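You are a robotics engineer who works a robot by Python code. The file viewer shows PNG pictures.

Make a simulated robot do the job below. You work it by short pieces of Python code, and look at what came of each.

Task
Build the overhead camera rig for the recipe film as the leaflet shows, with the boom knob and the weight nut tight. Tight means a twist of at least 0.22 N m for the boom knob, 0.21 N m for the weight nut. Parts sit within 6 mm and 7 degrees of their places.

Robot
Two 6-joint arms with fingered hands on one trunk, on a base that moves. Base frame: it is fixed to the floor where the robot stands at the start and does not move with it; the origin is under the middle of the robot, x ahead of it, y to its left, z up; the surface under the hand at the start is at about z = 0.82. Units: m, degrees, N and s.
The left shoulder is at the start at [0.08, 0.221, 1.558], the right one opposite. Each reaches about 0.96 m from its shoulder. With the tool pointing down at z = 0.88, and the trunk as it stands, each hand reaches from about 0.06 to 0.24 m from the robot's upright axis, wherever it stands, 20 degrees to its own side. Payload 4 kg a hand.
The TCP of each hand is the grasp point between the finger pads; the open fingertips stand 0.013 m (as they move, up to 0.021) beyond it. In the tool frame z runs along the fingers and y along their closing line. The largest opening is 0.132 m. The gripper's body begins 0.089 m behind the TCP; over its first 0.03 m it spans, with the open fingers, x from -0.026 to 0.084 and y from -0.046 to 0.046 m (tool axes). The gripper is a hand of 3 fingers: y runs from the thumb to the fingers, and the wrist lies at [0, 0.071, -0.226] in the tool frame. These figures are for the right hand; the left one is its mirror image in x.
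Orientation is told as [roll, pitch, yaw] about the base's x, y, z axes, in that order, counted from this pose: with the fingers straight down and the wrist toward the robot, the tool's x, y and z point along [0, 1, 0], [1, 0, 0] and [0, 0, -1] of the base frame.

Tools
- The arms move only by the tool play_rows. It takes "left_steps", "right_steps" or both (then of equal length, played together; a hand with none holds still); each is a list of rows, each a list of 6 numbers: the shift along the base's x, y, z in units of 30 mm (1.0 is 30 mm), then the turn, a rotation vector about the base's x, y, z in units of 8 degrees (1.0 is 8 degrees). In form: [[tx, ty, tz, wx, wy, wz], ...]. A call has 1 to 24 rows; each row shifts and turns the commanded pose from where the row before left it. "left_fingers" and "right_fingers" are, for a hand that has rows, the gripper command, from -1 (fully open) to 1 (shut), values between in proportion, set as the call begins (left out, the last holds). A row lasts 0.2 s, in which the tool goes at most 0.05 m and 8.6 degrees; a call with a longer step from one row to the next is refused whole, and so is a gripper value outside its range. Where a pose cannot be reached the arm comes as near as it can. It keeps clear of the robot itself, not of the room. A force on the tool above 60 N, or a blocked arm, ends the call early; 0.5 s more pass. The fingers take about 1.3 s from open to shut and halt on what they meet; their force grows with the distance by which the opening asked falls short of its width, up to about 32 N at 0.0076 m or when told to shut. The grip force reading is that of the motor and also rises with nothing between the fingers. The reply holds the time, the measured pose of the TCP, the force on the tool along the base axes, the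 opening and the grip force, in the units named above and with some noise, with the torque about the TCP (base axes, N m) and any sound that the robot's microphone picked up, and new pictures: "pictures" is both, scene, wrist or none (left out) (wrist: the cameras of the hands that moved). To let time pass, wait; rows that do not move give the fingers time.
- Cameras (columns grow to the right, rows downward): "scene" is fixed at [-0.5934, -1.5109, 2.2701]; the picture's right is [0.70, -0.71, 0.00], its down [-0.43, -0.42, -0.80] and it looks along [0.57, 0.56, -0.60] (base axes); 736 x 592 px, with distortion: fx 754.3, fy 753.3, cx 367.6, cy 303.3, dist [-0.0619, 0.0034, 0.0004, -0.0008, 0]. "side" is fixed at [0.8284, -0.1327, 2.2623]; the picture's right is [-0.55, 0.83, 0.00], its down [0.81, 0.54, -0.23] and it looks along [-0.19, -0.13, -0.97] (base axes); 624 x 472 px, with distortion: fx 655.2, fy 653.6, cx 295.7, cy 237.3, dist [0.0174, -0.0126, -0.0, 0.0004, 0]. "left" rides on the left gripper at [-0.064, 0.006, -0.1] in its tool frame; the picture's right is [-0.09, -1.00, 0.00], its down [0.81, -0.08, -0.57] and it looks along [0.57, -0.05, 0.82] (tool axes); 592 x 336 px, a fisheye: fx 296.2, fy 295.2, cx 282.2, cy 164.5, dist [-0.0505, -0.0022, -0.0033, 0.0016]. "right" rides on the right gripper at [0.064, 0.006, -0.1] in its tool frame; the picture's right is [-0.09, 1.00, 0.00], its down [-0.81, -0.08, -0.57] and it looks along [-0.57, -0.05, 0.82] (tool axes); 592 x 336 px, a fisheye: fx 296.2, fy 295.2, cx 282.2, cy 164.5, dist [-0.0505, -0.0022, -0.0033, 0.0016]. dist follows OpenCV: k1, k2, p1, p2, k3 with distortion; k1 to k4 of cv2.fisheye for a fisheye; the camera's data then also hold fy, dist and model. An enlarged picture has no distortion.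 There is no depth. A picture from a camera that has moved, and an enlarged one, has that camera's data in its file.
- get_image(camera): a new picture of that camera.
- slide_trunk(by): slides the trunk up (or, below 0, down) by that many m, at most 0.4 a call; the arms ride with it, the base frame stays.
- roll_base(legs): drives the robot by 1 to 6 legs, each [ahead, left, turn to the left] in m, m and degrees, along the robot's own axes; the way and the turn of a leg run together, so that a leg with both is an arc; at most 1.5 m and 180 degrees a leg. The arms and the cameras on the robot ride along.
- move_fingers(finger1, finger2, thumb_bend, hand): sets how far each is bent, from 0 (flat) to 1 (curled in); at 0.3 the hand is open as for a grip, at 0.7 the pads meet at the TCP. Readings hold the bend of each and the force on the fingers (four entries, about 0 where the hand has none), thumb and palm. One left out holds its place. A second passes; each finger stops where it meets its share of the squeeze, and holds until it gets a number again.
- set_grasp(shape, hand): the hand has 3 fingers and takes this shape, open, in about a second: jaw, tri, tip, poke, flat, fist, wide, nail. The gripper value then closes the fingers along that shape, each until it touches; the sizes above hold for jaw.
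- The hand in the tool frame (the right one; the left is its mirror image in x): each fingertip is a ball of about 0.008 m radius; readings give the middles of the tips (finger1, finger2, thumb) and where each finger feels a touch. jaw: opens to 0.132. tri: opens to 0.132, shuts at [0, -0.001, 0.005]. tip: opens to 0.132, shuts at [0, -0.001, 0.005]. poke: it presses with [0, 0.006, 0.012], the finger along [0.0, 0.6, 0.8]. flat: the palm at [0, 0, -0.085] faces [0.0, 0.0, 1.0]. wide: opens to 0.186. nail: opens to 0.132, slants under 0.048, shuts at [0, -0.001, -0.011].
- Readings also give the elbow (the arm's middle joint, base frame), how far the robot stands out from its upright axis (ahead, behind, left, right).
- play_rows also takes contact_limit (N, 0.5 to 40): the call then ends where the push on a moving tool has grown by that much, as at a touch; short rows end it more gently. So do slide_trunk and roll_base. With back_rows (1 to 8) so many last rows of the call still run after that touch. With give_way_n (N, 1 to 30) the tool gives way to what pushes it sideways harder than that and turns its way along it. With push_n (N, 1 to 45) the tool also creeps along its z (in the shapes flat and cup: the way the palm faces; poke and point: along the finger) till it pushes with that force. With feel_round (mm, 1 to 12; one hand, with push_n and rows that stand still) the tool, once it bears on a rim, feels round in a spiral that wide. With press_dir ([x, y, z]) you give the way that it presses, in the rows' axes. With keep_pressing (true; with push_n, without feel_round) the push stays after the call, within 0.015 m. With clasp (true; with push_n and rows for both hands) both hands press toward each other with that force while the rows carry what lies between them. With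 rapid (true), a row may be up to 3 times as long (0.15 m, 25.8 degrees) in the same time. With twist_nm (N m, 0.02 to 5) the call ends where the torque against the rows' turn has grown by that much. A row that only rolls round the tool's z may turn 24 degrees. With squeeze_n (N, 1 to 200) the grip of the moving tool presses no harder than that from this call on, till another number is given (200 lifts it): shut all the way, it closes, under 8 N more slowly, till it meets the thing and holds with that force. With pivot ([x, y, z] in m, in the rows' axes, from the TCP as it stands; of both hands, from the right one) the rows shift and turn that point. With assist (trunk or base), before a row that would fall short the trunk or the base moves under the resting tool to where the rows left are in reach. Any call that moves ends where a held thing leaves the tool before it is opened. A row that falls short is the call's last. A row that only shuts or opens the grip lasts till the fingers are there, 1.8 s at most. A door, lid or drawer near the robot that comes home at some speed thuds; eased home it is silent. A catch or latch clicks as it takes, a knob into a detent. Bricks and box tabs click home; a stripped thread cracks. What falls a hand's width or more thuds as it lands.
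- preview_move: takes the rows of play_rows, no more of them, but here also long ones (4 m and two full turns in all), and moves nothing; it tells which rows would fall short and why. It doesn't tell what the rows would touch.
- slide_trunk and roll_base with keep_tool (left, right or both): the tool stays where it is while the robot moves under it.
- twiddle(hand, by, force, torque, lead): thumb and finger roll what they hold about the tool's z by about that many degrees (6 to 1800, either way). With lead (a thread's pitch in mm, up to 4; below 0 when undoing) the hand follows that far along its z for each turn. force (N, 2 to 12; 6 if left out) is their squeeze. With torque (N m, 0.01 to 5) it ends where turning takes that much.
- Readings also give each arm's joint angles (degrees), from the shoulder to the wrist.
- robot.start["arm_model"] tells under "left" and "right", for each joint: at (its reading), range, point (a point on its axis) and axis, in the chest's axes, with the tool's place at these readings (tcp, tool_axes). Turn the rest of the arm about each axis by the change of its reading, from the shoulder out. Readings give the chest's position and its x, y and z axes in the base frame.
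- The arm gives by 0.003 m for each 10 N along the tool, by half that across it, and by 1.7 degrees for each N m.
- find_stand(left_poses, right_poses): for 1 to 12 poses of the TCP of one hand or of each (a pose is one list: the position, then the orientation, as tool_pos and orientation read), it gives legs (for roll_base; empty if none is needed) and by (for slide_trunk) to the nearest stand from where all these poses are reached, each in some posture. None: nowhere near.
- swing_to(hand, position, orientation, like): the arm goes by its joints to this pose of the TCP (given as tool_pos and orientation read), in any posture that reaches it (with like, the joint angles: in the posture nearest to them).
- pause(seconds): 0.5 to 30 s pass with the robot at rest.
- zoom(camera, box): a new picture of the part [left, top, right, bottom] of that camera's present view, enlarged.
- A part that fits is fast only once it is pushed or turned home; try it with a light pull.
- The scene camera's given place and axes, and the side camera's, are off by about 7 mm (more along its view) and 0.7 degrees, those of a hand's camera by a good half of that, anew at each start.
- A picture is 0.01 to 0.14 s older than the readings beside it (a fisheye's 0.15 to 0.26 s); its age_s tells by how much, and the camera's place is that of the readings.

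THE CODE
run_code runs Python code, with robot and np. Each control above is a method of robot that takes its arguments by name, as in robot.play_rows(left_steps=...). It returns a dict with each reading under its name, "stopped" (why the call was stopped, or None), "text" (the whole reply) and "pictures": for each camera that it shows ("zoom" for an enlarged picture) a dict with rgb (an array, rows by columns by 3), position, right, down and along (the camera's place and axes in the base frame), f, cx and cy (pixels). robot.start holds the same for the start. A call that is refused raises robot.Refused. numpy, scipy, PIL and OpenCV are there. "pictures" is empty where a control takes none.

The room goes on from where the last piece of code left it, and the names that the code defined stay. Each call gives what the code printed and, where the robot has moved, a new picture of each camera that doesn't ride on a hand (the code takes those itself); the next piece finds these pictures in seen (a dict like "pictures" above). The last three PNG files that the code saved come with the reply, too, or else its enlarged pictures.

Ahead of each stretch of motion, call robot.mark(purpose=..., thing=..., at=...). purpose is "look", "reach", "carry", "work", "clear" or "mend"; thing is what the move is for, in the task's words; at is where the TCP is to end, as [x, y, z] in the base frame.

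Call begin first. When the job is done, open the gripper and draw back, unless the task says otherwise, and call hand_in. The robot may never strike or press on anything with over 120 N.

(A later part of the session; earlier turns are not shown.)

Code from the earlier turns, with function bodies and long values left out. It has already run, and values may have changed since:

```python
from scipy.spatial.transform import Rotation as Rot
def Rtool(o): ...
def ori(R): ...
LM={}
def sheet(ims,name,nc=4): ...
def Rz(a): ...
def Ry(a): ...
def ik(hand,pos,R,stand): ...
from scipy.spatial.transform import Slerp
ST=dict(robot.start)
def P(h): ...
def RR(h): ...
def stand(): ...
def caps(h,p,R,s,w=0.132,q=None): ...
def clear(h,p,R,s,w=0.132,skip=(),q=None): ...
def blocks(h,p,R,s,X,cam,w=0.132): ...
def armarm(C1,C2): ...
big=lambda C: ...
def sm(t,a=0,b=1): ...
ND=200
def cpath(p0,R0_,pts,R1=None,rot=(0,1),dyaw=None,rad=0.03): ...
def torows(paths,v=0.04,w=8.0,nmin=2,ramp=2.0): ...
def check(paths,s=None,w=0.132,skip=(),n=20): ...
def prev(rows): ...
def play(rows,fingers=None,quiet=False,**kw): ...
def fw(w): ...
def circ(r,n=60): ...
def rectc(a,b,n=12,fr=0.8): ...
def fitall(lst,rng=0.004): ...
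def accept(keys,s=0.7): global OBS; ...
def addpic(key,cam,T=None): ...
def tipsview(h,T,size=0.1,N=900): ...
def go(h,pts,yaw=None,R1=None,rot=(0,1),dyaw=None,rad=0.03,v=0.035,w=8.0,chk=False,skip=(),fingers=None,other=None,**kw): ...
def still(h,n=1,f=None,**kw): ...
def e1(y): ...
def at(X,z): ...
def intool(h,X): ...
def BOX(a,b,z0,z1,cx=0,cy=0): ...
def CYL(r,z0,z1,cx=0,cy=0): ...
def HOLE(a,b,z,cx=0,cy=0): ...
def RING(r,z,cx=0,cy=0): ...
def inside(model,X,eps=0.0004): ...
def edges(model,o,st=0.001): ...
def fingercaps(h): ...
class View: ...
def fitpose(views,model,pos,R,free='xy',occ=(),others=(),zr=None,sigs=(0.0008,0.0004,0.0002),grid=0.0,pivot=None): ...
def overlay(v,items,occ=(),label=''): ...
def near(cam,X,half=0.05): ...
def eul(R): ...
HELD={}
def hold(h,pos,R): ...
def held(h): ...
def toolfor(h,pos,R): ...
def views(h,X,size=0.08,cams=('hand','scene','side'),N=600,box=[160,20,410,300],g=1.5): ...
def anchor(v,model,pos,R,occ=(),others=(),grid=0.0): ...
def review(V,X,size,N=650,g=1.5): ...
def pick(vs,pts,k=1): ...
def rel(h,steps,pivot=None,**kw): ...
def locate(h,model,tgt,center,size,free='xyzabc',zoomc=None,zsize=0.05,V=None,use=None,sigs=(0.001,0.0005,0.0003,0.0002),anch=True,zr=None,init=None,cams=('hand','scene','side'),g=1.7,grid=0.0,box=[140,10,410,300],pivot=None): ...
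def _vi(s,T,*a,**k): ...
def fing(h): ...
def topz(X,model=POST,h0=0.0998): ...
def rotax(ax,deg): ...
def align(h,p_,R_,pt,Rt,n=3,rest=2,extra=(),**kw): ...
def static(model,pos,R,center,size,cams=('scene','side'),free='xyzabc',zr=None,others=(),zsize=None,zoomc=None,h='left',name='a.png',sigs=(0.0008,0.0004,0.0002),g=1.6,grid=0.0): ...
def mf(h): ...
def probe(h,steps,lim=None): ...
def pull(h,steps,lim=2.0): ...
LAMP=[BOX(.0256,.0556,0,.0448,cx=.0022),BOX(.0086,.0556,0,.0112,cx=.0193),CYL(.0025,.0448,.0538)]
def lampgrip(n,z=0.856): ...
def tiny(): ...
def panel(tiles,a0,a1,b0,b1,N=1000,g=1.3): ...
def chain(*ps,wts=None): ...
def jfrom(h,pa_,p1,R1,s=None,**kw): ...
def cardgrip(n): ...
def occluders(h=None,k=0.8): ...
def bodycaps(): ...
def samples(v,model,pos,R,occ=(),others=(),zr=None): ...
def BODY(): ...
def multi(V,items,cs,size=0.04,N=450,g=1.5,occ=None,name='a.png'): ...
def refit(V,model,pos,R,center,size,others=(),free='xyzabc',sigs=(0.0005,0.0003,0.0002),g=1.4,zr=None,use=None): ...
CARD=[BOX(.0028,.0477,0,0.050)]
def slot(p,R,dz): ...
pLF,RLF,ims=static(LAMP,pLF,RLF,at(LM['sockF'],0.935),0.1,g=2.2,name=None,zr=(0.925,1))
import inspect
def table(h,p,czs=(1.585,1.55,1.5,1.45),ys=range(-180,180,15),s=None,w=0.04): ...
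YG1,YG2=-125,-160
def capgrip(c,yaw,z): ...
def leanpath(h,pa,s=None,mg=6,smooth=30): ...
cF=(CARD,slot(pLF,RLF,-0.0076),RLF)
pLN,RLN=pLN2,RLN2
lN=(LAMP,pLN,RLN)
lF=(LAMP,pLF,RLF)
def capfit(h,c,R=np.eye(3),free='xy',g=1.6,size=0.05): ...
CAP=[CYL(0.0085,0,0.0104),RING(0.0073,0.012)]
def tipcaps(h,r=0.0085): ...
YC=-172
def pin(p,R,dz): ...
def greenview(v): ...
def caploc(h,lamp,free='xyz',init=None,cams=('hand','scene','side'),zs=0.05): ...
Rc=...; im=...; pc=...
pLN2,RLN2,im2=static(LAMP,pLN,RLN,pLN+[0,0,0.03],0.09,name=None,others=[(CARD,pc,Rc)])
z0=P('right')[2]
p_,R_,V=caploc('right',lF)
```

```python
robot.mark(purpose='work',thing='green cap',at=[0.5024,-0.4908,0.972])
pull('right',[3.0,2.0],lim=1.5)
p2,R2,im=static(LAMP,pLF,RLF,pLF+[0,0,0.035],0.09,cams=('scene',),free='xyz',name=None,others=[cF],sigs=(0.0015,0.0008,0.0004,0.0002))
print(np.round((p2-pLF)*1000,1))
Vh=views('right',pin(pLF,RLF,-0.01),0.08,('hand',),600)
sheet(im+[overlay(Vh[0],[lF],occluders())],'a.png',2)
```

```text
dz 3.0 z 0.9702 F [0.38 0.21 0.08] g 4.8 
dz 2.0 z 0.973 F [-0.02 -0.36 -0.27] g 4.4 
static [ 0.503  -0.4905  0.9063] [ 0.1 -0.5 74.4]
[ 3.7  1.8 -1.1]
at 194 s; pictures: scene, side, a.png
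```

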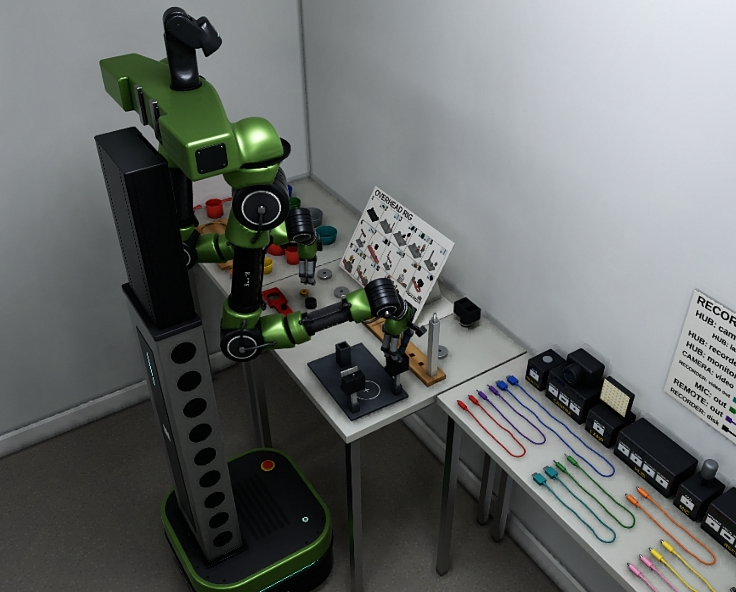

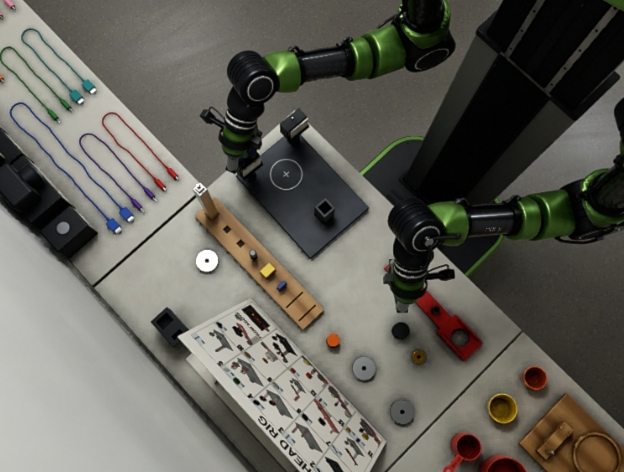

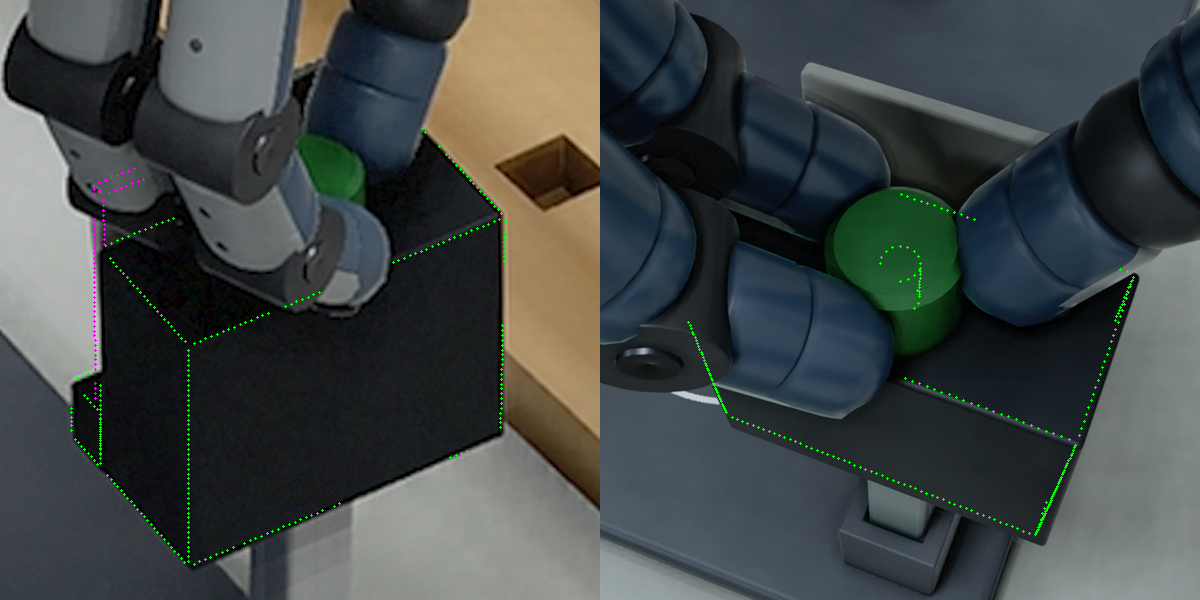

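```python
W=views('right',pLF+[0,0,0.035],0.11,('hand','scene','side'),1000,box=[140,10,440,320])
for dz in(0,0.003):
    p2,R2=fitpose(W,LAMP,pLF+[0.0005,0,dz],RLF,'xyzabc',occluders(),[cF],sigs=(0.0008,0.0004,0.0002),pivot=[0,0,0.03])
    print(np.round((p2-pLF)*1000,1),eul(R2),'pin top',np.round((pin(p2,R2,0)-pin(pLF,RLF,0))*1000,1))
multi(W,[(LAMP,p2,R2)],[pLF+[0,0,0.03]],size=0.09,N=650,g=2)
```

```text
[ 1.7 -0.6  1.7] [-1.1 -1.3 74.6] pin top [ 0.3 -1.1  1.7]
[ 1.7 -0.6  1.7] [-1.1 -1.3 74.6] pin top [ 0.3 -1.1  1.7]
at 194 s; pictures: a.png
```

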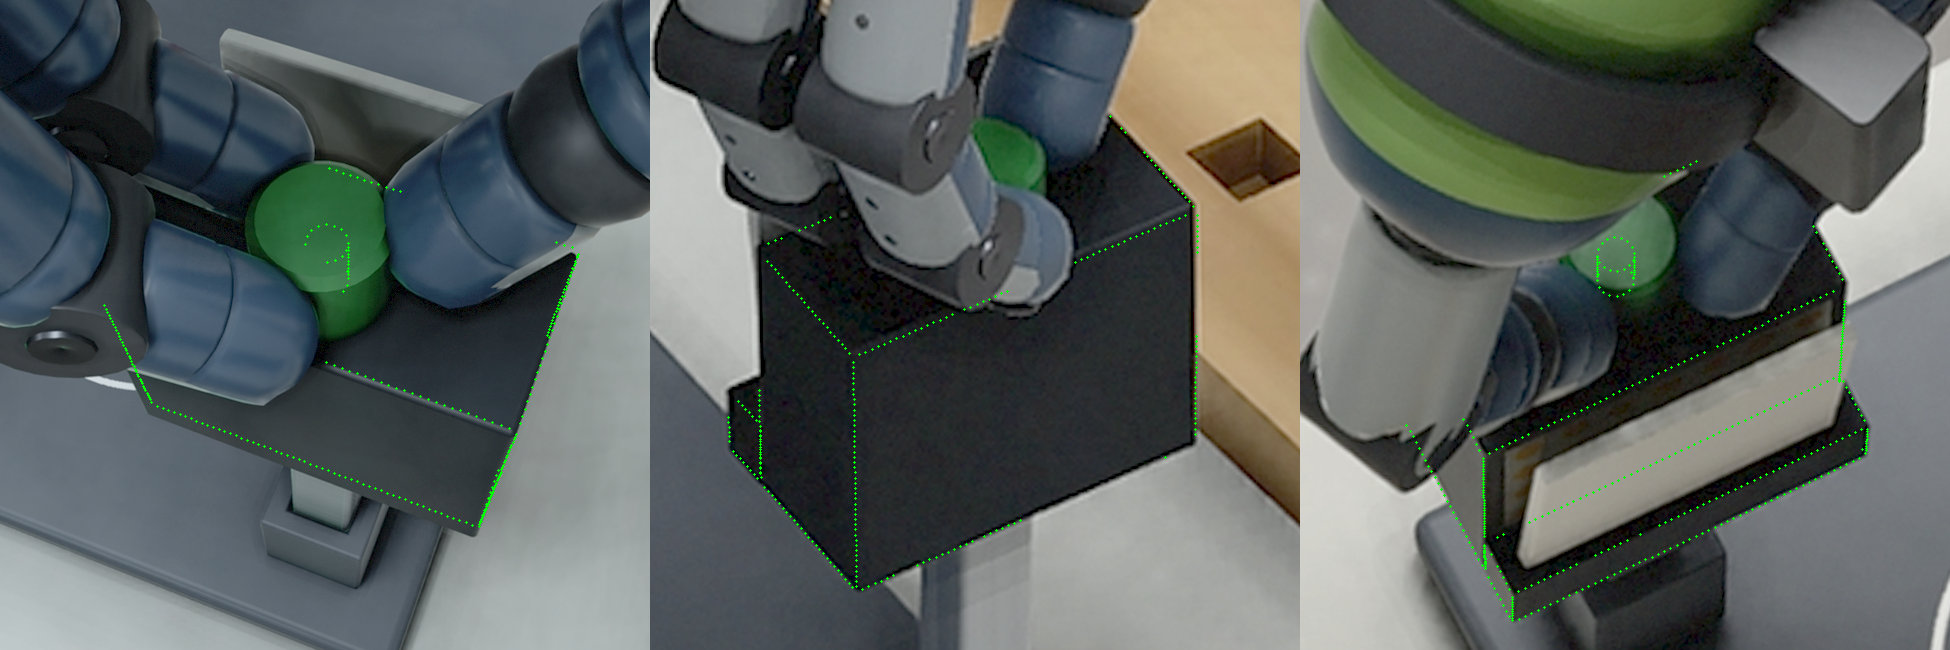

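```python
M0=LM['sockM']; yb=e1(75.1)
pts=[pin(pLN,RLN,0),M0,at(M0,1.05),at(M0+0.068*yb,1.08),at(M0-0.13*yb,1.05),at(LM['stud'],1.0)]
res=[]
s=stand(); s585=s[:3]+(1.585,)
for x in np.arange(0.2,0.75,0.075):
  for y in np.arange(-0.95,-0.55,0.075):
    for z in(1.0,1.1,1.2):
      for yw in(-172,-140,160):
        p=np.array([x,y,z]); R=Rtool([0,0,yw]); q,m,D=ik('right',p,R,s)
        if q is None or m<5 or D>0.705: continue
        b=[blocks('right',p,R,s,X,'scene',0.02)[0] for X in pts]; b2=[blocks('right',p+[0,0,0.085],R,s585,X,'scene',0.02)[0] for X in pts]
        res.append((min(b[:2]+b[-1:]),min(b[2:3]),min(b2[2:5]),clear('right',p,R,s,0.02)[0],np.round(p,3).tolist(),yw,round(np.linalg.norm(p-P('right')),2)))
res.sort(key=lambda r:-min(r[0],r[1],r[2]))
for r_ in res[:25]: print(r_)
tiny()
```

```text
(0.093, 0.094, 0.123, 0.054, [0.725, -0.875, 1.2], -172, np.float64(0.5))
(0.085, 0.084, 0.113, 0.055, [0.725, -0.8, 1.2], -140, np.float64(0.44))
(0.077, 0.078, 0.108, 0.051, [0.725, -0.875, 1.2], 160, np.float64(0.5))
(0.061, 0.074, 0.104, 0.112, [0.65, -0.875, 1.2], -140, np.float64(0.47))
(0.063, 0.06, 0.089, 0.069, [0.725, -0.8, 1.2], -172, np.float64(0.44))
(0.058, 0.071, 0.1, 0.055, [0.725, -0.8, 1.1], -140, np.float64(0.4))
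(0.069, 0.057, 0.086, 0.07, [0.725, -0.725, 1.2], -140, np.float64(0.39))
(0.053, 0.069, 0.099, 0.108, [0.65, -0.95, 1.2], 160, np.float64(0.53))
(0.062, 0.051, 0.08, 0.067, [0.725, -0.8, 1.2], 160, np.float64(0.44))
(0.049, 0.064, 0.094, 0.051, [0.725, -0.875, 1.1], 160, np.float64(0.46))
(0.062, 0.037, 0.067, 0.085, [0.725, -0.725, 1.2], -172, np.float64(0.39))
(0.035, 0.032, 0.062, 0.07, [0.725, -0.725, 1.1], -140, np.float64(0.35))
(0.031, 0.045, 0.076, 0.126, [0.65, -0.875, 1.2], -172, np.float64(0.47))
(0.03, 0.039, 0.069, 0.069, [0.725, -0.8, 1.1], -172, np.float64(0.4))
(0.069, 0.03, 0.06, 0.083, [0.725, -0.725, 1.2], 160, np.float64(0.39))
(0.026, 0.034, 0.064, 0.124, [0.65, -0.875, 1.2], 160, np.float64(0.47))
(0.028, 0.026, 0.056, 0.067, [0.725, -0.8, 1.1], 160, np.float64(0.4))
(0.023, 0.018, 0.048, 0.143, [0.65, -0.8, 1.2], -172, np.float64(0.41))
(0.077, 0.018, 0.048, 0.101, [0.725, -0.65, 1.2], -172, np.float64(0.35))
(0.014, 0.042, 0.073, 0.184, [0.575, -0.95, 1.2], -172, np.float64(0.52))
(0.027, 0.009, 0.04, 0.14, [0.65, -0.8, 1.2], 160, np.float64(0.41))
(0.008, 0.084, 0.042, 0.166, [0.2, -0.575, 1.0], 160, np.float64(0.32))
(0.027, 0.007, 0.037, 0.085, [0.725, -0.725, 1.1], -172, np.float64(0.35))
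(0.006, 0.025, 0.055, 0.022, [0.725, -0.725, 1.0], -140, np.float64(0.32))
(0.005, 0.036, 0.066, 0.017, [0.725, -0.8, 1.0], -172, np.float64(0.38))
at 194 s; pictures: t.png
```

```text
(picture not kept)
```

```python
robot.mark(purpose='work',thing='green cap',at=[0.5024,-0.4908,0.9695])
r=rel('right',[((0,0,-4.0),None,2),((0,0,0),None,1)])
robot.mark(purpose='clear',thing='green cap',at=[0.70,-0.80,1.15])
r=rel('right',[((0,0,0.8),None,1),((0,0,0),None,1)],fingers={'right':fw(0.017)})
HELD['left']=(np.array([0.0003,0.0034,0.0154]),HELD['left'][1])
pLN,RLN=pLN2,RLN2; lN=(LAMP,pLN,RLN)
tL,RtL=toolfor('left',pin(pLN,RLN,0.007),Rz(YC-YG1)); print(tL,ori(RtL))
wR=np.array([0.70,-0.80,1.15])
pr=cpath(P('right'),RR('right'),[P('right')+[0,0,0.07],[0.55,-0.64,1.11],wR],Rtool([0,0,-150]),rot=(0.2,1),rad=[0.04,0.1])
pl=cpath(P('left'),RR('left'),[at(tL,1.01)+[0.01,0.02,0],tL],RtL,rad=0.03)
def delay(pa,a,b): 
    u=np.clip((np.linspace(0,1,len(pa))-a)/(b-a),0,1); return [pa[int(round(x*(len(pa)-1)))] for x in u] if False else chainmap(pa,u)
def chainmap(pa,u):
    Ps=np.array([x[0] for x in pa]); t=u*(len(pa)-1); Rs=Slerp(np.arange(len(pa)),Rot.from_matrix([x[1] for x in pa]))(t).as_matrix()
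    return [(np.array([np.interp(x,np.arange(len(pa)),Ps[:,j]) for j in range(3)]),R) for x,R in zip(t,Rs)]
u=np.linspace(0,1,len(pl)); 
paths={'left':chainmap(pl,np.array([sm(t,0.15,1) for t in u])),'right':chainmap(pr,np.array([sm(t,-0.15,0.85) for t in u]-np.array(sm(0,-0.15,0.85)))/(1-sm(0,-0.15,0.85)))}
check(paths,w=0.017); rows=torows(paths,0.04,8); prev(rows); tiny()
```

```text
t 195.0 stopped None
 right [0.5021, -0.4918, 0.9694] [0.2, 0.3, -172.2] F[-0.4, -0.6, 2.0] T[-0.07, 0.05, -0.02] w 0.0105 g 5.3
 left_touch: [[-0.0058, 0.0085, 0.0041], [0.0068, 0.0081, 0.0045], [0.0001, -0.0053, 0.0043]] | right_touch: [[0.0066, 0.0086, 0.0108], [-0.0068, 0.0072, 0.0048], [0.0014, -0.0055, 0.0033]] | right joints allow a turn about the tool's z of: [20.0, -60.0]
t 196.1 stopped None
 right [0.502, -0.4937, 0.9687] [0.2, 0.3, -172.2] F[0.3, 0.3, 1.4] T[-0.02, 0.03, -0.01] w 0.0155 g 0.1
 left_touch: [[-0.006, 0.0075, 0.0041], [0.0066, 0.0093, 0.0036], [0.0001, -0.0051, 0.0039]] | right_touch: [[0.0071, 0.0117, 0.0114], -, -] | right joints allow a turn about the tool's z of: [20.0, -60.0]
[ 0.3742037  -0.45883872  0.98337493] [ 0.000e+00 -1.000e-01 -1.719e+02]
left clear (0.007, 'tip', 'lampN', 200) margin 2.8 Dmax 0.624 zmin 0.98 maxjump 5.0 end [ -78.   28.   72.  -41. -103.  -90.]
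right clear (-0.008, 'tip', 'lampF', 0) margin 8.4 Dmax 0.657 zmin 0.969 maxjump 8.0 end [ 37.  50.  61.  40. -99. 112.]
arm-arm 0.024
17 rows; every row is in reach
left fingertips at the last pose, as now bent (base frame): [[0.36, -0.449, 0.978], [0.363, -0.473, 0.978], [0.386, -0.458, 0.979]]
right fingertips at the last pose, as now bent (base frame): [[0.694, -0.816, 1.145], [0.681, -0.796, 1.145], [0.713, -0.792, 1.146]]
at 196 s; pictures: scene, side, t.png
```

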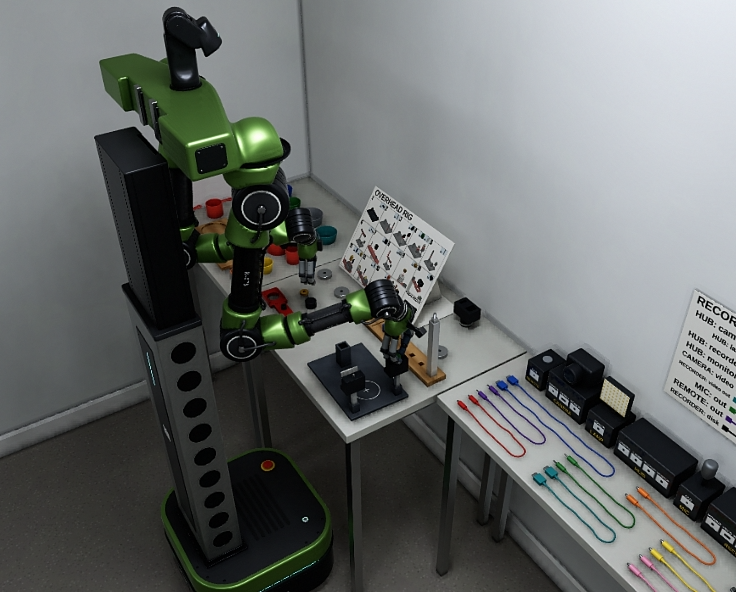

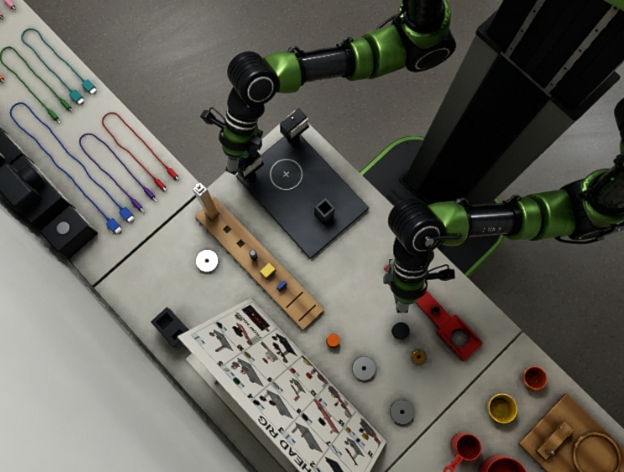

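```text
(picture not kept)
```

```python
def aa(paths,s=None,w=0.02,n=11):
    s=s or stand()
    C={h:[big(caps(h,*(paths[h][i] if h in paths else (P(h),RR(h))),s,w)) for i in np.linspace(0,ND,n).astype(int)] for h in('left','right')}
    print('aa',[round(armarm(a,b),3) for a,b in zip(C['left'],C['right'])])
aa(paths)
wR=np.array([0.69,-0.86,1.19])
pr=cpath(P('right'),RR('right'),[P('right')+[0,0,0.07],[0.54,-0.66,1.12],wR],Rtool([0,0,-165]),rot=(0.2,1),rad=[0.04,0.1])
pl=cpath(P('left'),RR('left'),[at(tL,1.003)+[0.012,0.025,0],tL],RtL,rot=(0,0.7),rad=0.03)
paths={'left':chainmap(pl,np.array([sm(t,0.15,1) for t in u])),'right':chainmap(pr,np.array([sm(t,-0.15,0.85) for t in u]-np.array(sm(0,-0.15,0.85)))/(1-sm(0,-0.15,0.85)))}
check(paths,w=0.017); aa(paths); rows=torows(paths,0.04,8); prev(rows); tiny()
```

```text
aa [np.float64(0.247), np.float64(0.242), np.float64(0.241), np.float64(0.212), np.float64(0.171), np.float64(0.122), np.float64(0.075), np.float64(0.042), np.float64(0.025), np.float64(0.027), np.float64(0.036)]
left clear (0.007, 'tip', 'lampN', 200) margin 7.9 Dmax 0.624 zmin 0.98 maxjump 6.0 end [ -78.   28.   72.  -41. -103.  -90.]
right clear (-0.008, 'tip', 'lampF', 0) margin 9.6 Dmax 0.673 zmin 0.969 maxjump 8.0 end [ 40.  57.  54.  36. -93. 120.]
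arm-arm 0.062
aa [np.float64(0.247), np.float64(0.242), np.float64(0.243), np.float64(0.215), np.float64(0.181), np.float64(0.143), np.float64(0.108), np.float64(0.081), np.float64(0.066), np.float64(0.063), np.float64(0.068)]
18 rows; every row is in reach
left fingertips at the last pose, as now bent (base frame): [[0.36, -0.449, 0.978], [0.362, -0.473, 0.978], [0.385, -0.458, 0.979]]
right fingertips at the last pose, as now bent (base frame): [[0.68, -0.874, 1.184], [0.673, -0.851, 1.184], [0.704, -0.855, 1.186]]
at 196 s; pictures: scene, side, t.png
```

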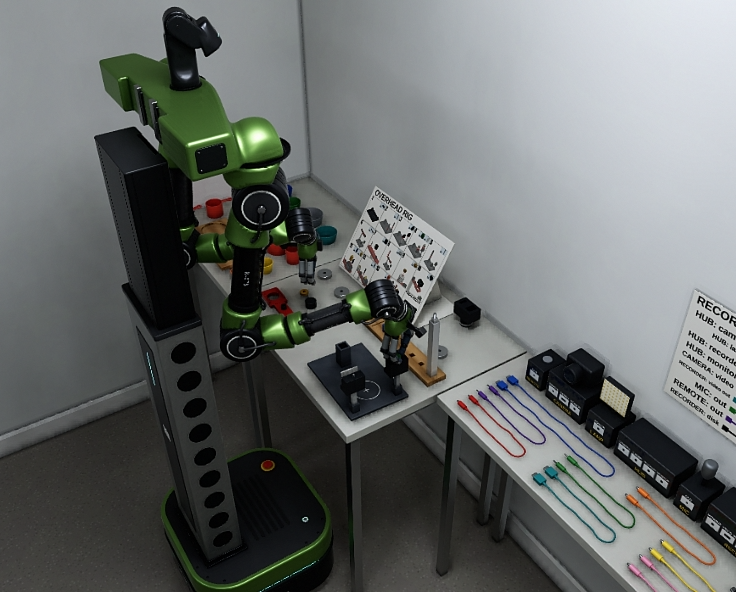

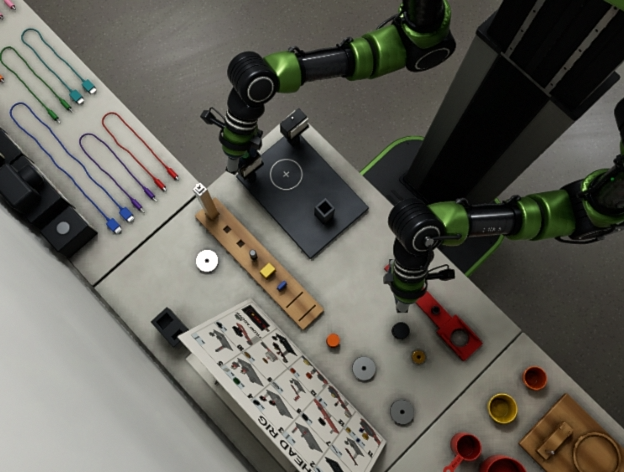

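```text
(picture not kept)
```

```python
robot.mark(purpose='carry',thing='green cap',at=tL.tolist())
rows={h:np.vstack([x,np.zeros((2,6))]) for h,x in rows.items()}
r=play(rows)
src=inspect.getsource(caploc).replace('zs,700,1.8','zs,650,1.8'); exec(src)
p_,R_,V=caploc('left',lN)
pLF,RLF,im=static(LAMP,pLF,RLF,pLF+[0,0,0.035],0.09,name=None,others=[cF],h='left'); lF=(LAMP,pLF,RLF)
pc,Rc,im2=static(CAP,pin(pLF,RLF,-0.008),RLF,pLF+[0,0,0.05],0.04,name=None,free='xyz',others=[lF]); print(np.round((pc-pin(pLF,RLF,-0.009))*1000,1))
sheet(im+im2,'c.png',2)
```

```text
t 201.0 stopped None
 left [0.3752, -0.4599, 0.982] [0.1, -0.1, -172.0] F[0.6, 0.0, 0.5] T[0.02, 0.02, -0.02] w 0.0073 g 4.9
 right [0.6887, -0.8598, 1.188] [-0.3, -0.1, -164.7] F[-0.3, 0.0, 0.3] T[0.01, 0.02, 0.02] w 0.0172 g 0.2
 left_mean force: [-0.04, -0.08, -0.13] | left_touch: [[-0.0057, 0.0084, 0.0039], [0.0071, 0.0089, 0.0041], [0.0, -0.0056, 0.0039]] | right_mean force: [-0.1, 0.08, -0.04] | left joints allow a turn about the tool's z of: [80.0, -20.0] | right joints allow a turn about the tool's z of: [50.0, -40.0]
anchor [0.68 0.16 0.  ]
anchor [-0.03 -0.5   0.  ]
anchor [0.33 0.02 0.  ]
cap [ 0.3717 -0.4615  0.9689] [ -0.1  -0.1 -47.1] from pin top [ 0.73 -1.93  7.96] in tool [ 1.04  3.7  13.07]
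static [ 0.4996 -0.4922  0.9071] [-0.1 -0.9 74.7]
static [ 0.4995 -0.4923  0.9551] [-0.1 -0.9 74.7]
[0.2 0.6 3.2]
at 201 s; pictures: scene, side, a.png, c.png
```

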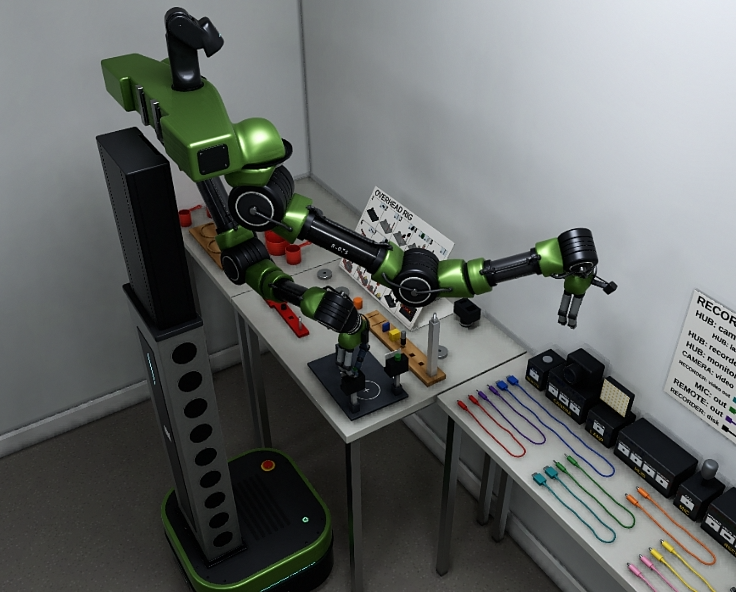

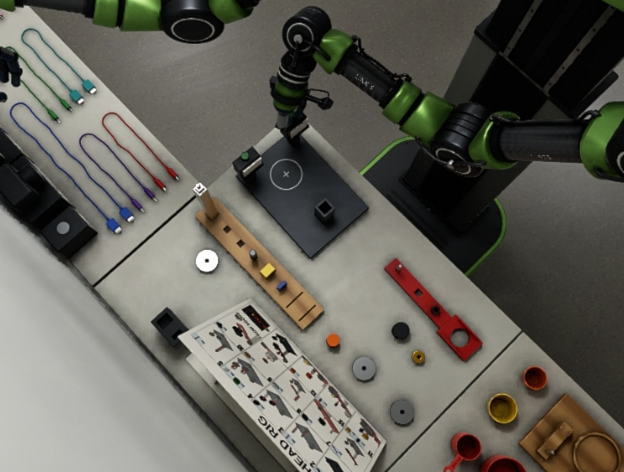

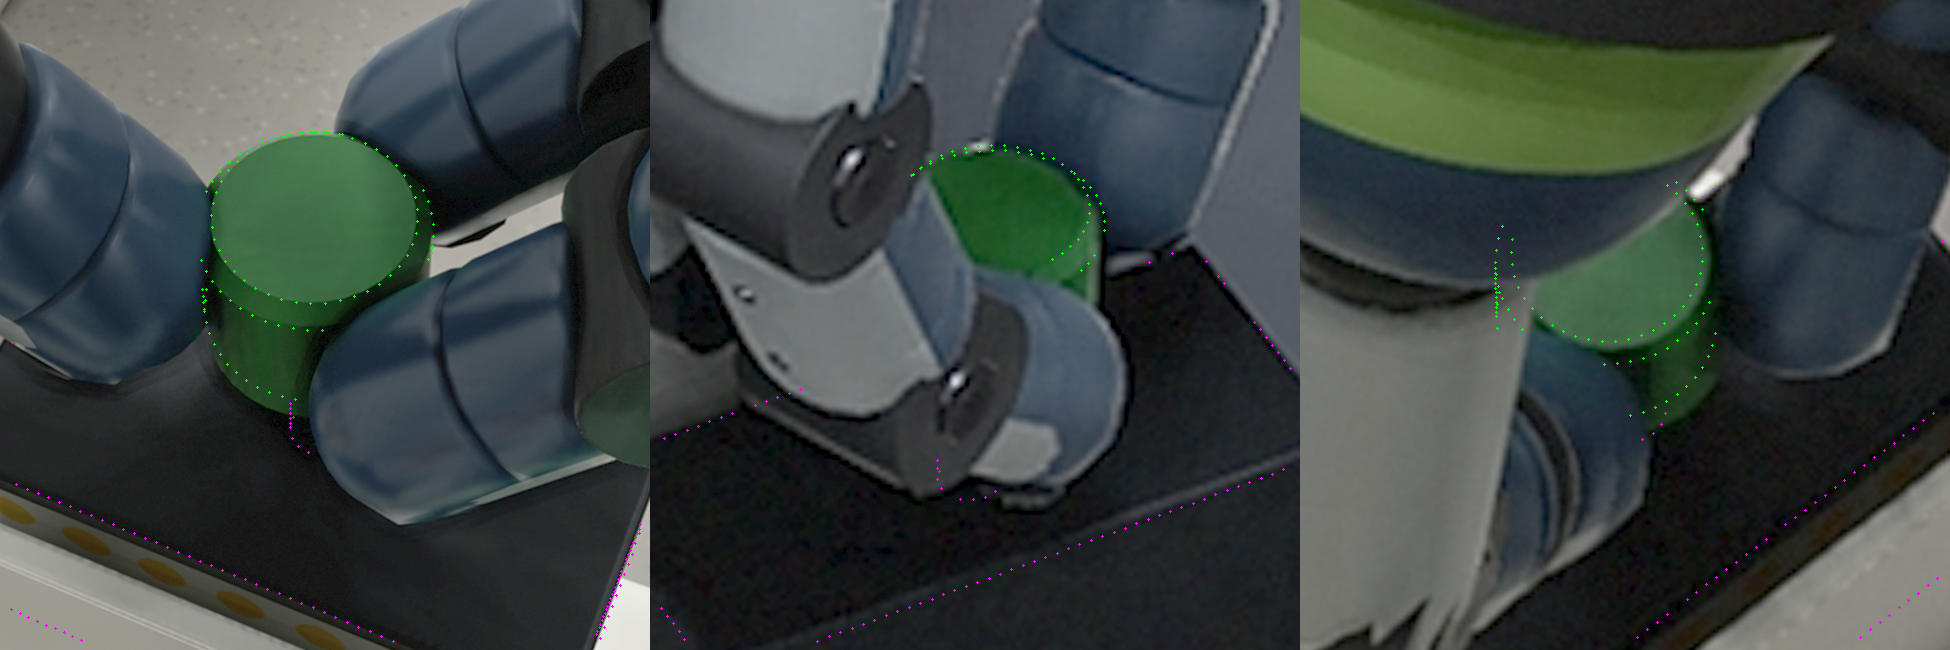

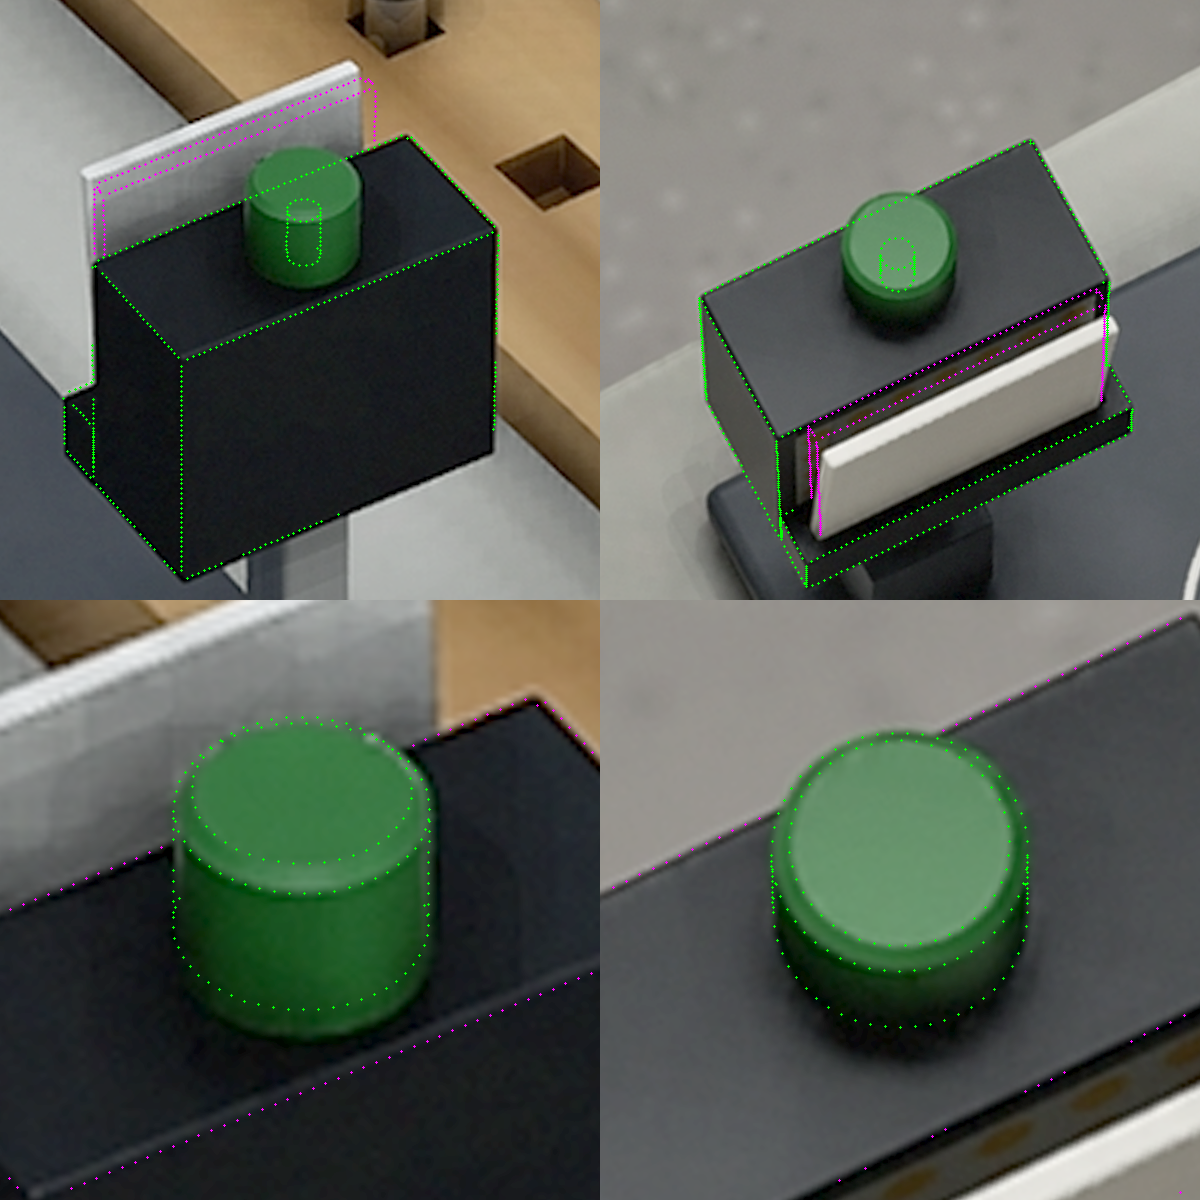

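```python
CAP=[CYL(0.0085,0,0.0126),RING(0.0073,0.0142)]; p_=p_-[0,0,0.0022]; hold('left',p_,R_)
robot.mark(purpose='carry',thing='green cap',at=[0.3746,-0.458,0.967])
z0=P('left')[2]; x0=P('left').copy()
r=rel('left',[((-0.6,1.8,-2.5),None,2),((0,0,0),None,1),((0,0,-14.5),None,12),((0,0,0),None,2)],contact_limit=2.0)
print('moved',(P('left')-x0)*1000); fing('left')
p_,R_,V=caploc('left',lN)
```

```text
t 203.2 stopped stopped in row 9 (left hand): the force on the tool changed by as much as was asked; the commanded pose now lies on the row's line, as far along as the tool got
 left [0.3724, -0.4579, 0.9769] [0.1, -0.1, -172.0] F[0.0, 0.5, 0.8] T[-0.02, -0.04, 0.0] w 0.0076 g 4.6
 left_touch: [[-0.0062, 0.0079, 0.004], [0.0069, 0.0091, 0.0039], [-0.0004, -0.0047, 0.0031]] | left joints allow a turn about the tool's z of: [80.0, -20.0] | stopped in row 9 (left hand): the force on the tool changed by as much as was asked; the commanded pose now lies on the row's line, as far along as the tool got
moved [-2.8  2.  -5.1]
  tips [[-0.0121, 0.0115, 0.0047], [0.012, 0.0125, 0.0061], [0.0004, -0.0113, 0.0033]] forces [2.8, 4.3, 0.0, 0.0, 4.9, 0.1] bend [0.68, 0.67, 0.68]
anchor [ 1.43 -0.13  0.  ]
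anchor [ 0.12 -0.65  0.  ]
anchor [ 0.56 -0.17  0.  ]
cap [ 0.3679 -0.4587  0.962 ] [ -0.1  -0.1 -47.1] from pin top [-2.99  0.85  0.99] in tool [ 0.13  4.5  14.94]
at 203 s; pictures: scene, side, a.png
```

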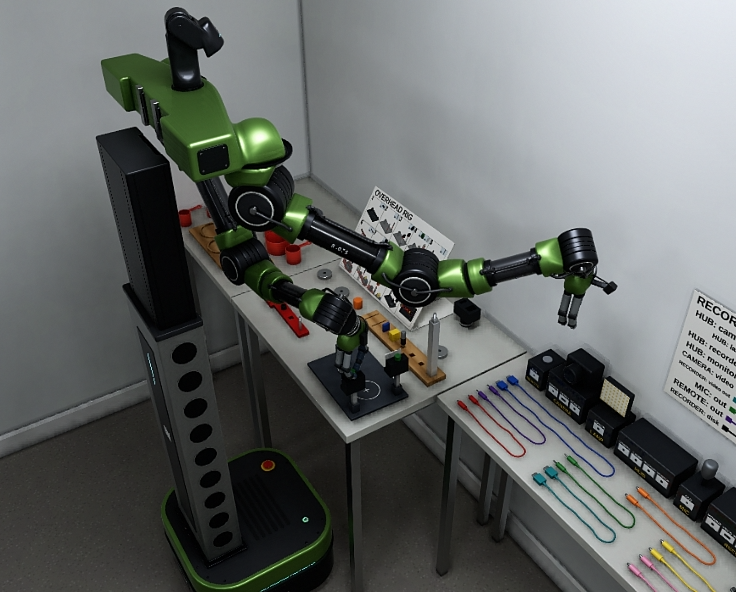

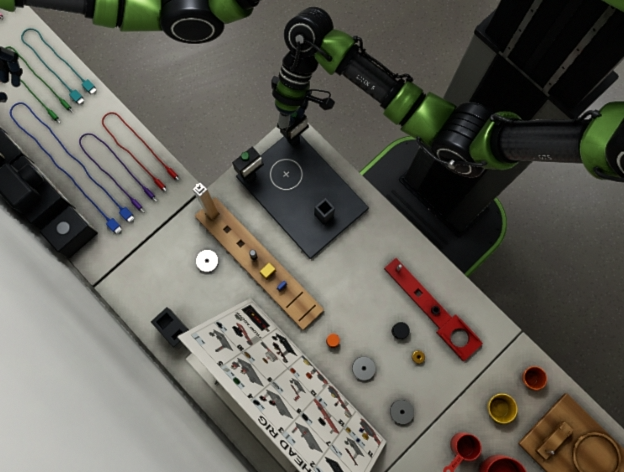

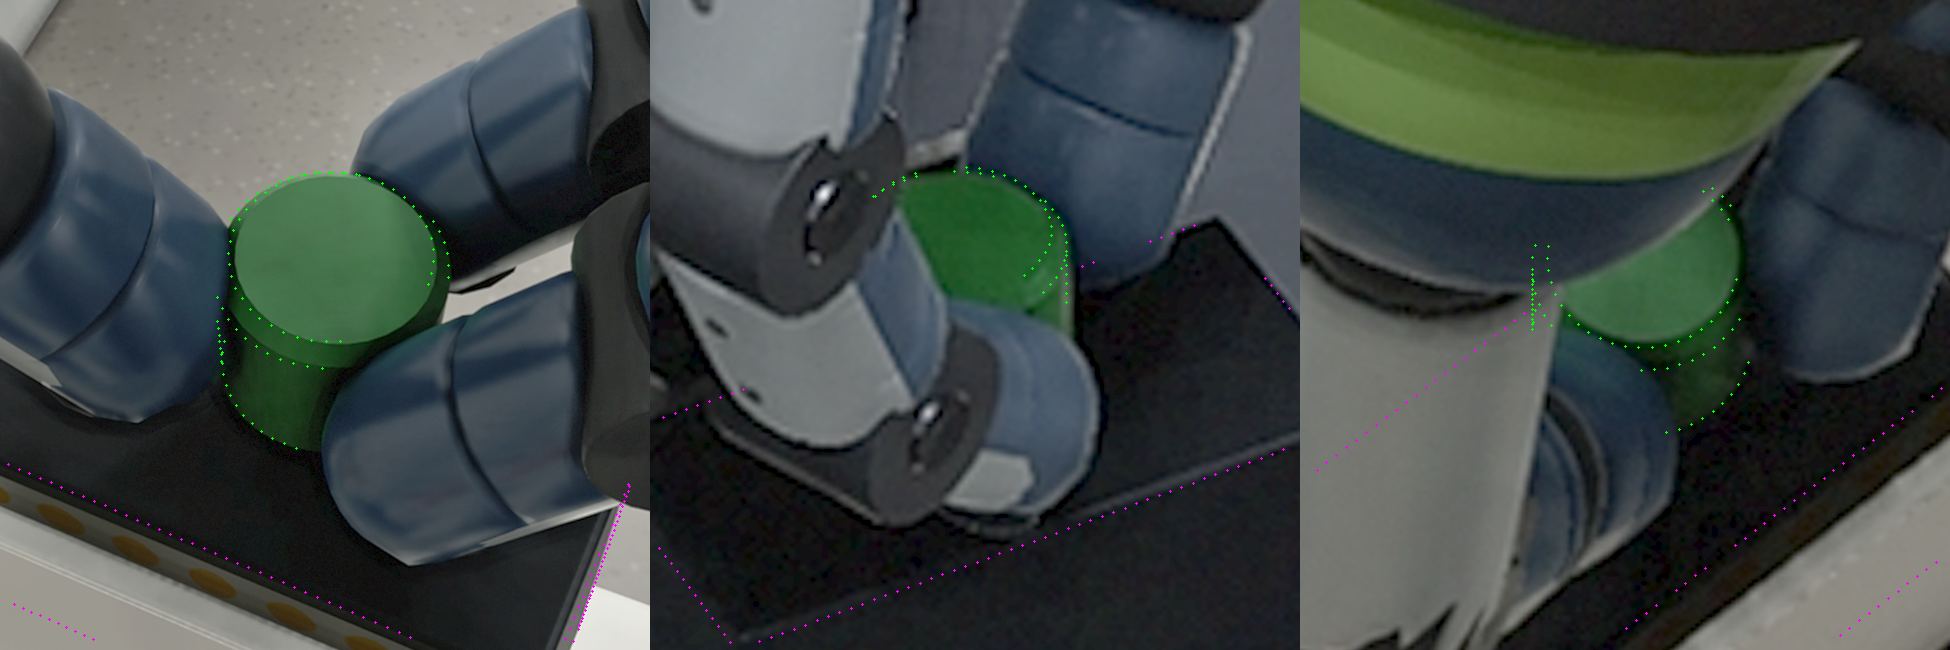

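```python
robot.mark(purpose='carry',thing='green cap',at=[0.375,-0.4585,0.967])
x0=P('left').copy()
r=rel('left',[((1.2,-0.3,1.0),None,1),((1.3,-0.3,0),None,1),((0,0,0),None,2)])
print('moved',(P('left')-x0)*1000)
p_,R_,V=caploc('left',lN)
```

```text
t 204.1 stopped None
 left [0.3758, -0.4595, 0.9783] [0.1, -0.1, -172.0] F[0.6, 0.1, 0.1] T[0.0, 0.0, 0.0] w 0.0076 g 4.9
 left_mean force: [0.36, -0.64, -0.2] | left_touch: [[-0.0062, 0.0076, 0.0043], [0.0077, 0.0091, 0.004], [-0.0002, -0.005, 0.003]] | right_mean force: [-0.3, -0.31, 0.32] | left joints allow a turn about the tool's z of: [80.0, -20.0]
moved [ 3.4 -1.6  1.4]
anchor [0.37 1.14 0.  ]
anchor [ 0.01 -0.52  0.  ]
anchor [0.35 0.01 0.  ]
cap [ 0.3705 -0.4589  0.9632] [ -0.1  -0.1 -47.1] from pin top [-0.42  0.6   2.25] in tool [-1.32  5.13 15.07]
at 204 s; pictures: scene, side, a.png
```

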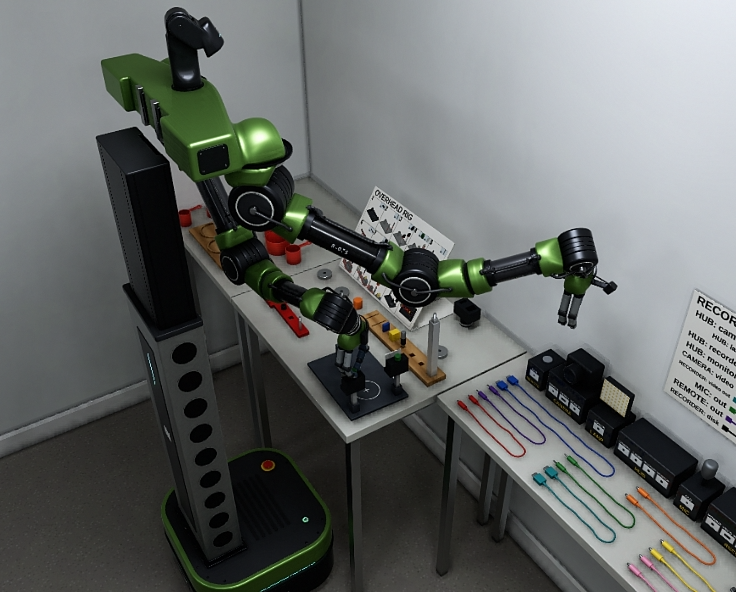

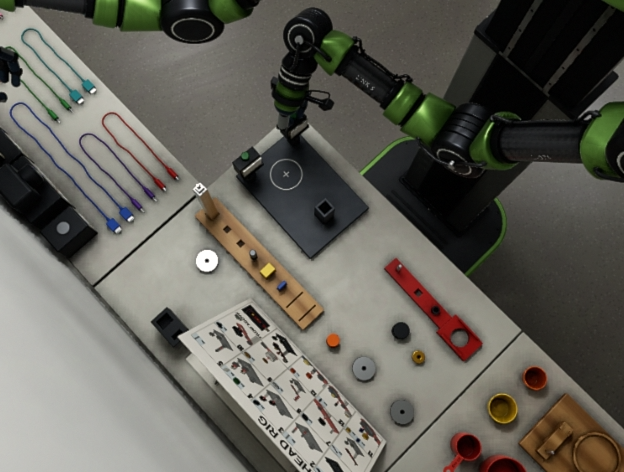

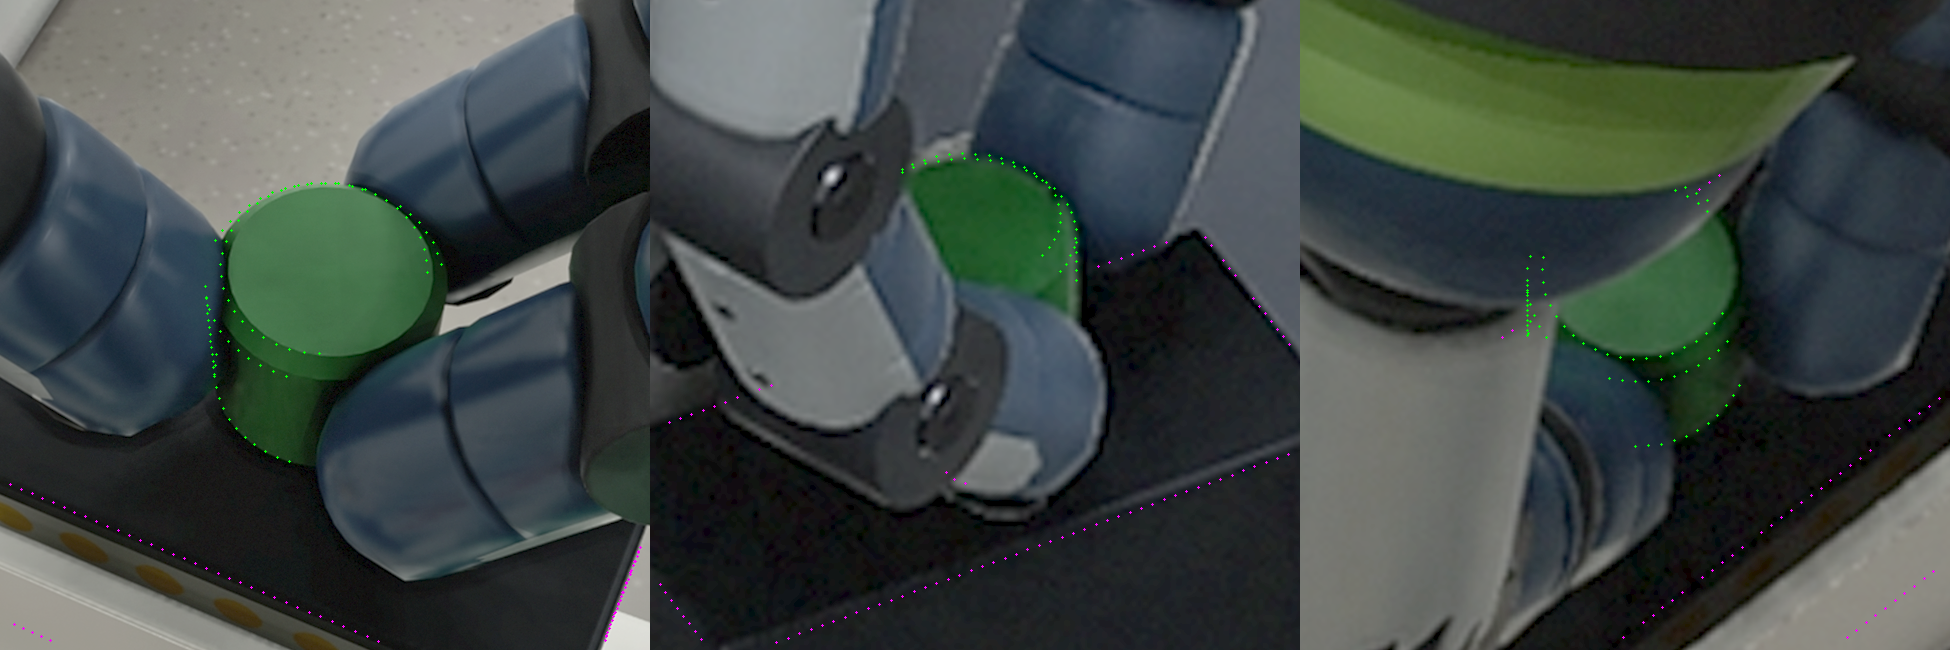

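```python
robot.mark(purpose='carry',thing='green cap',at=[0.376,-0.4595,0.967])
x0=P('left').copy()
r=rel('left',[((0.6,-0.1,-1),None,1),((0,0,-13),None,11),((0,0,0),None,2)],contact_limit=2.2)
print('moved',(P('left')-x0)*1000); fing('left')
p_,R_,V=caploc('left',lN)
```

```text
t 206.8 stopped stopped in row 11 (left hand): the force on the tool changed by as much as was asked; the commanded pose now lies on the row's line, as far along as the tool got
 left [0.3764, -0.4595, 0.9693] [0.1, -0.2, -172.0] F[0.4, 0.0, -0.2] T[-0.01, 0.03, 0.01] w 0.0076 g 4.8
 left_touch: [[-0.0057, 0.0079, 0.0044], [0.0068, 0.0086, 0.0038], [0.0001, -0.0056, 0.0029]] | left joints allow a turn about the tool's z of: [80.0, -20.0] | stopped in row 11 (left hand): the force on the tool changed by as much as was asked; the commanded pose now lies on the row's line, as far along as the tool got
moved [ 0.6  0.  -9. ]
  tips [[-0.0121, 0.0115, 0.0047], [0.012, 0.0125, 0.0061], [0.0004, -0.0113, 0.0033]] forces [2.8, 4.0, 0.0, 0.0, 5.1, 0.0] bend [0.68, 0.67, 0.68]
anchor [0.18 0.02 0.  ]
anchor [-0.08 -0.98  0.  ]
anchor [ 0.39 -0.34  0.  ]
cap [ 0.3716 -0.4595  0.9546] [ -0.1  -0.  -47.1] from pin top [ 0.62  0.08 -6.39] in tool [-0.74  4.74 14.72]
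at 207 s; pictures: scene, side, a.png
```

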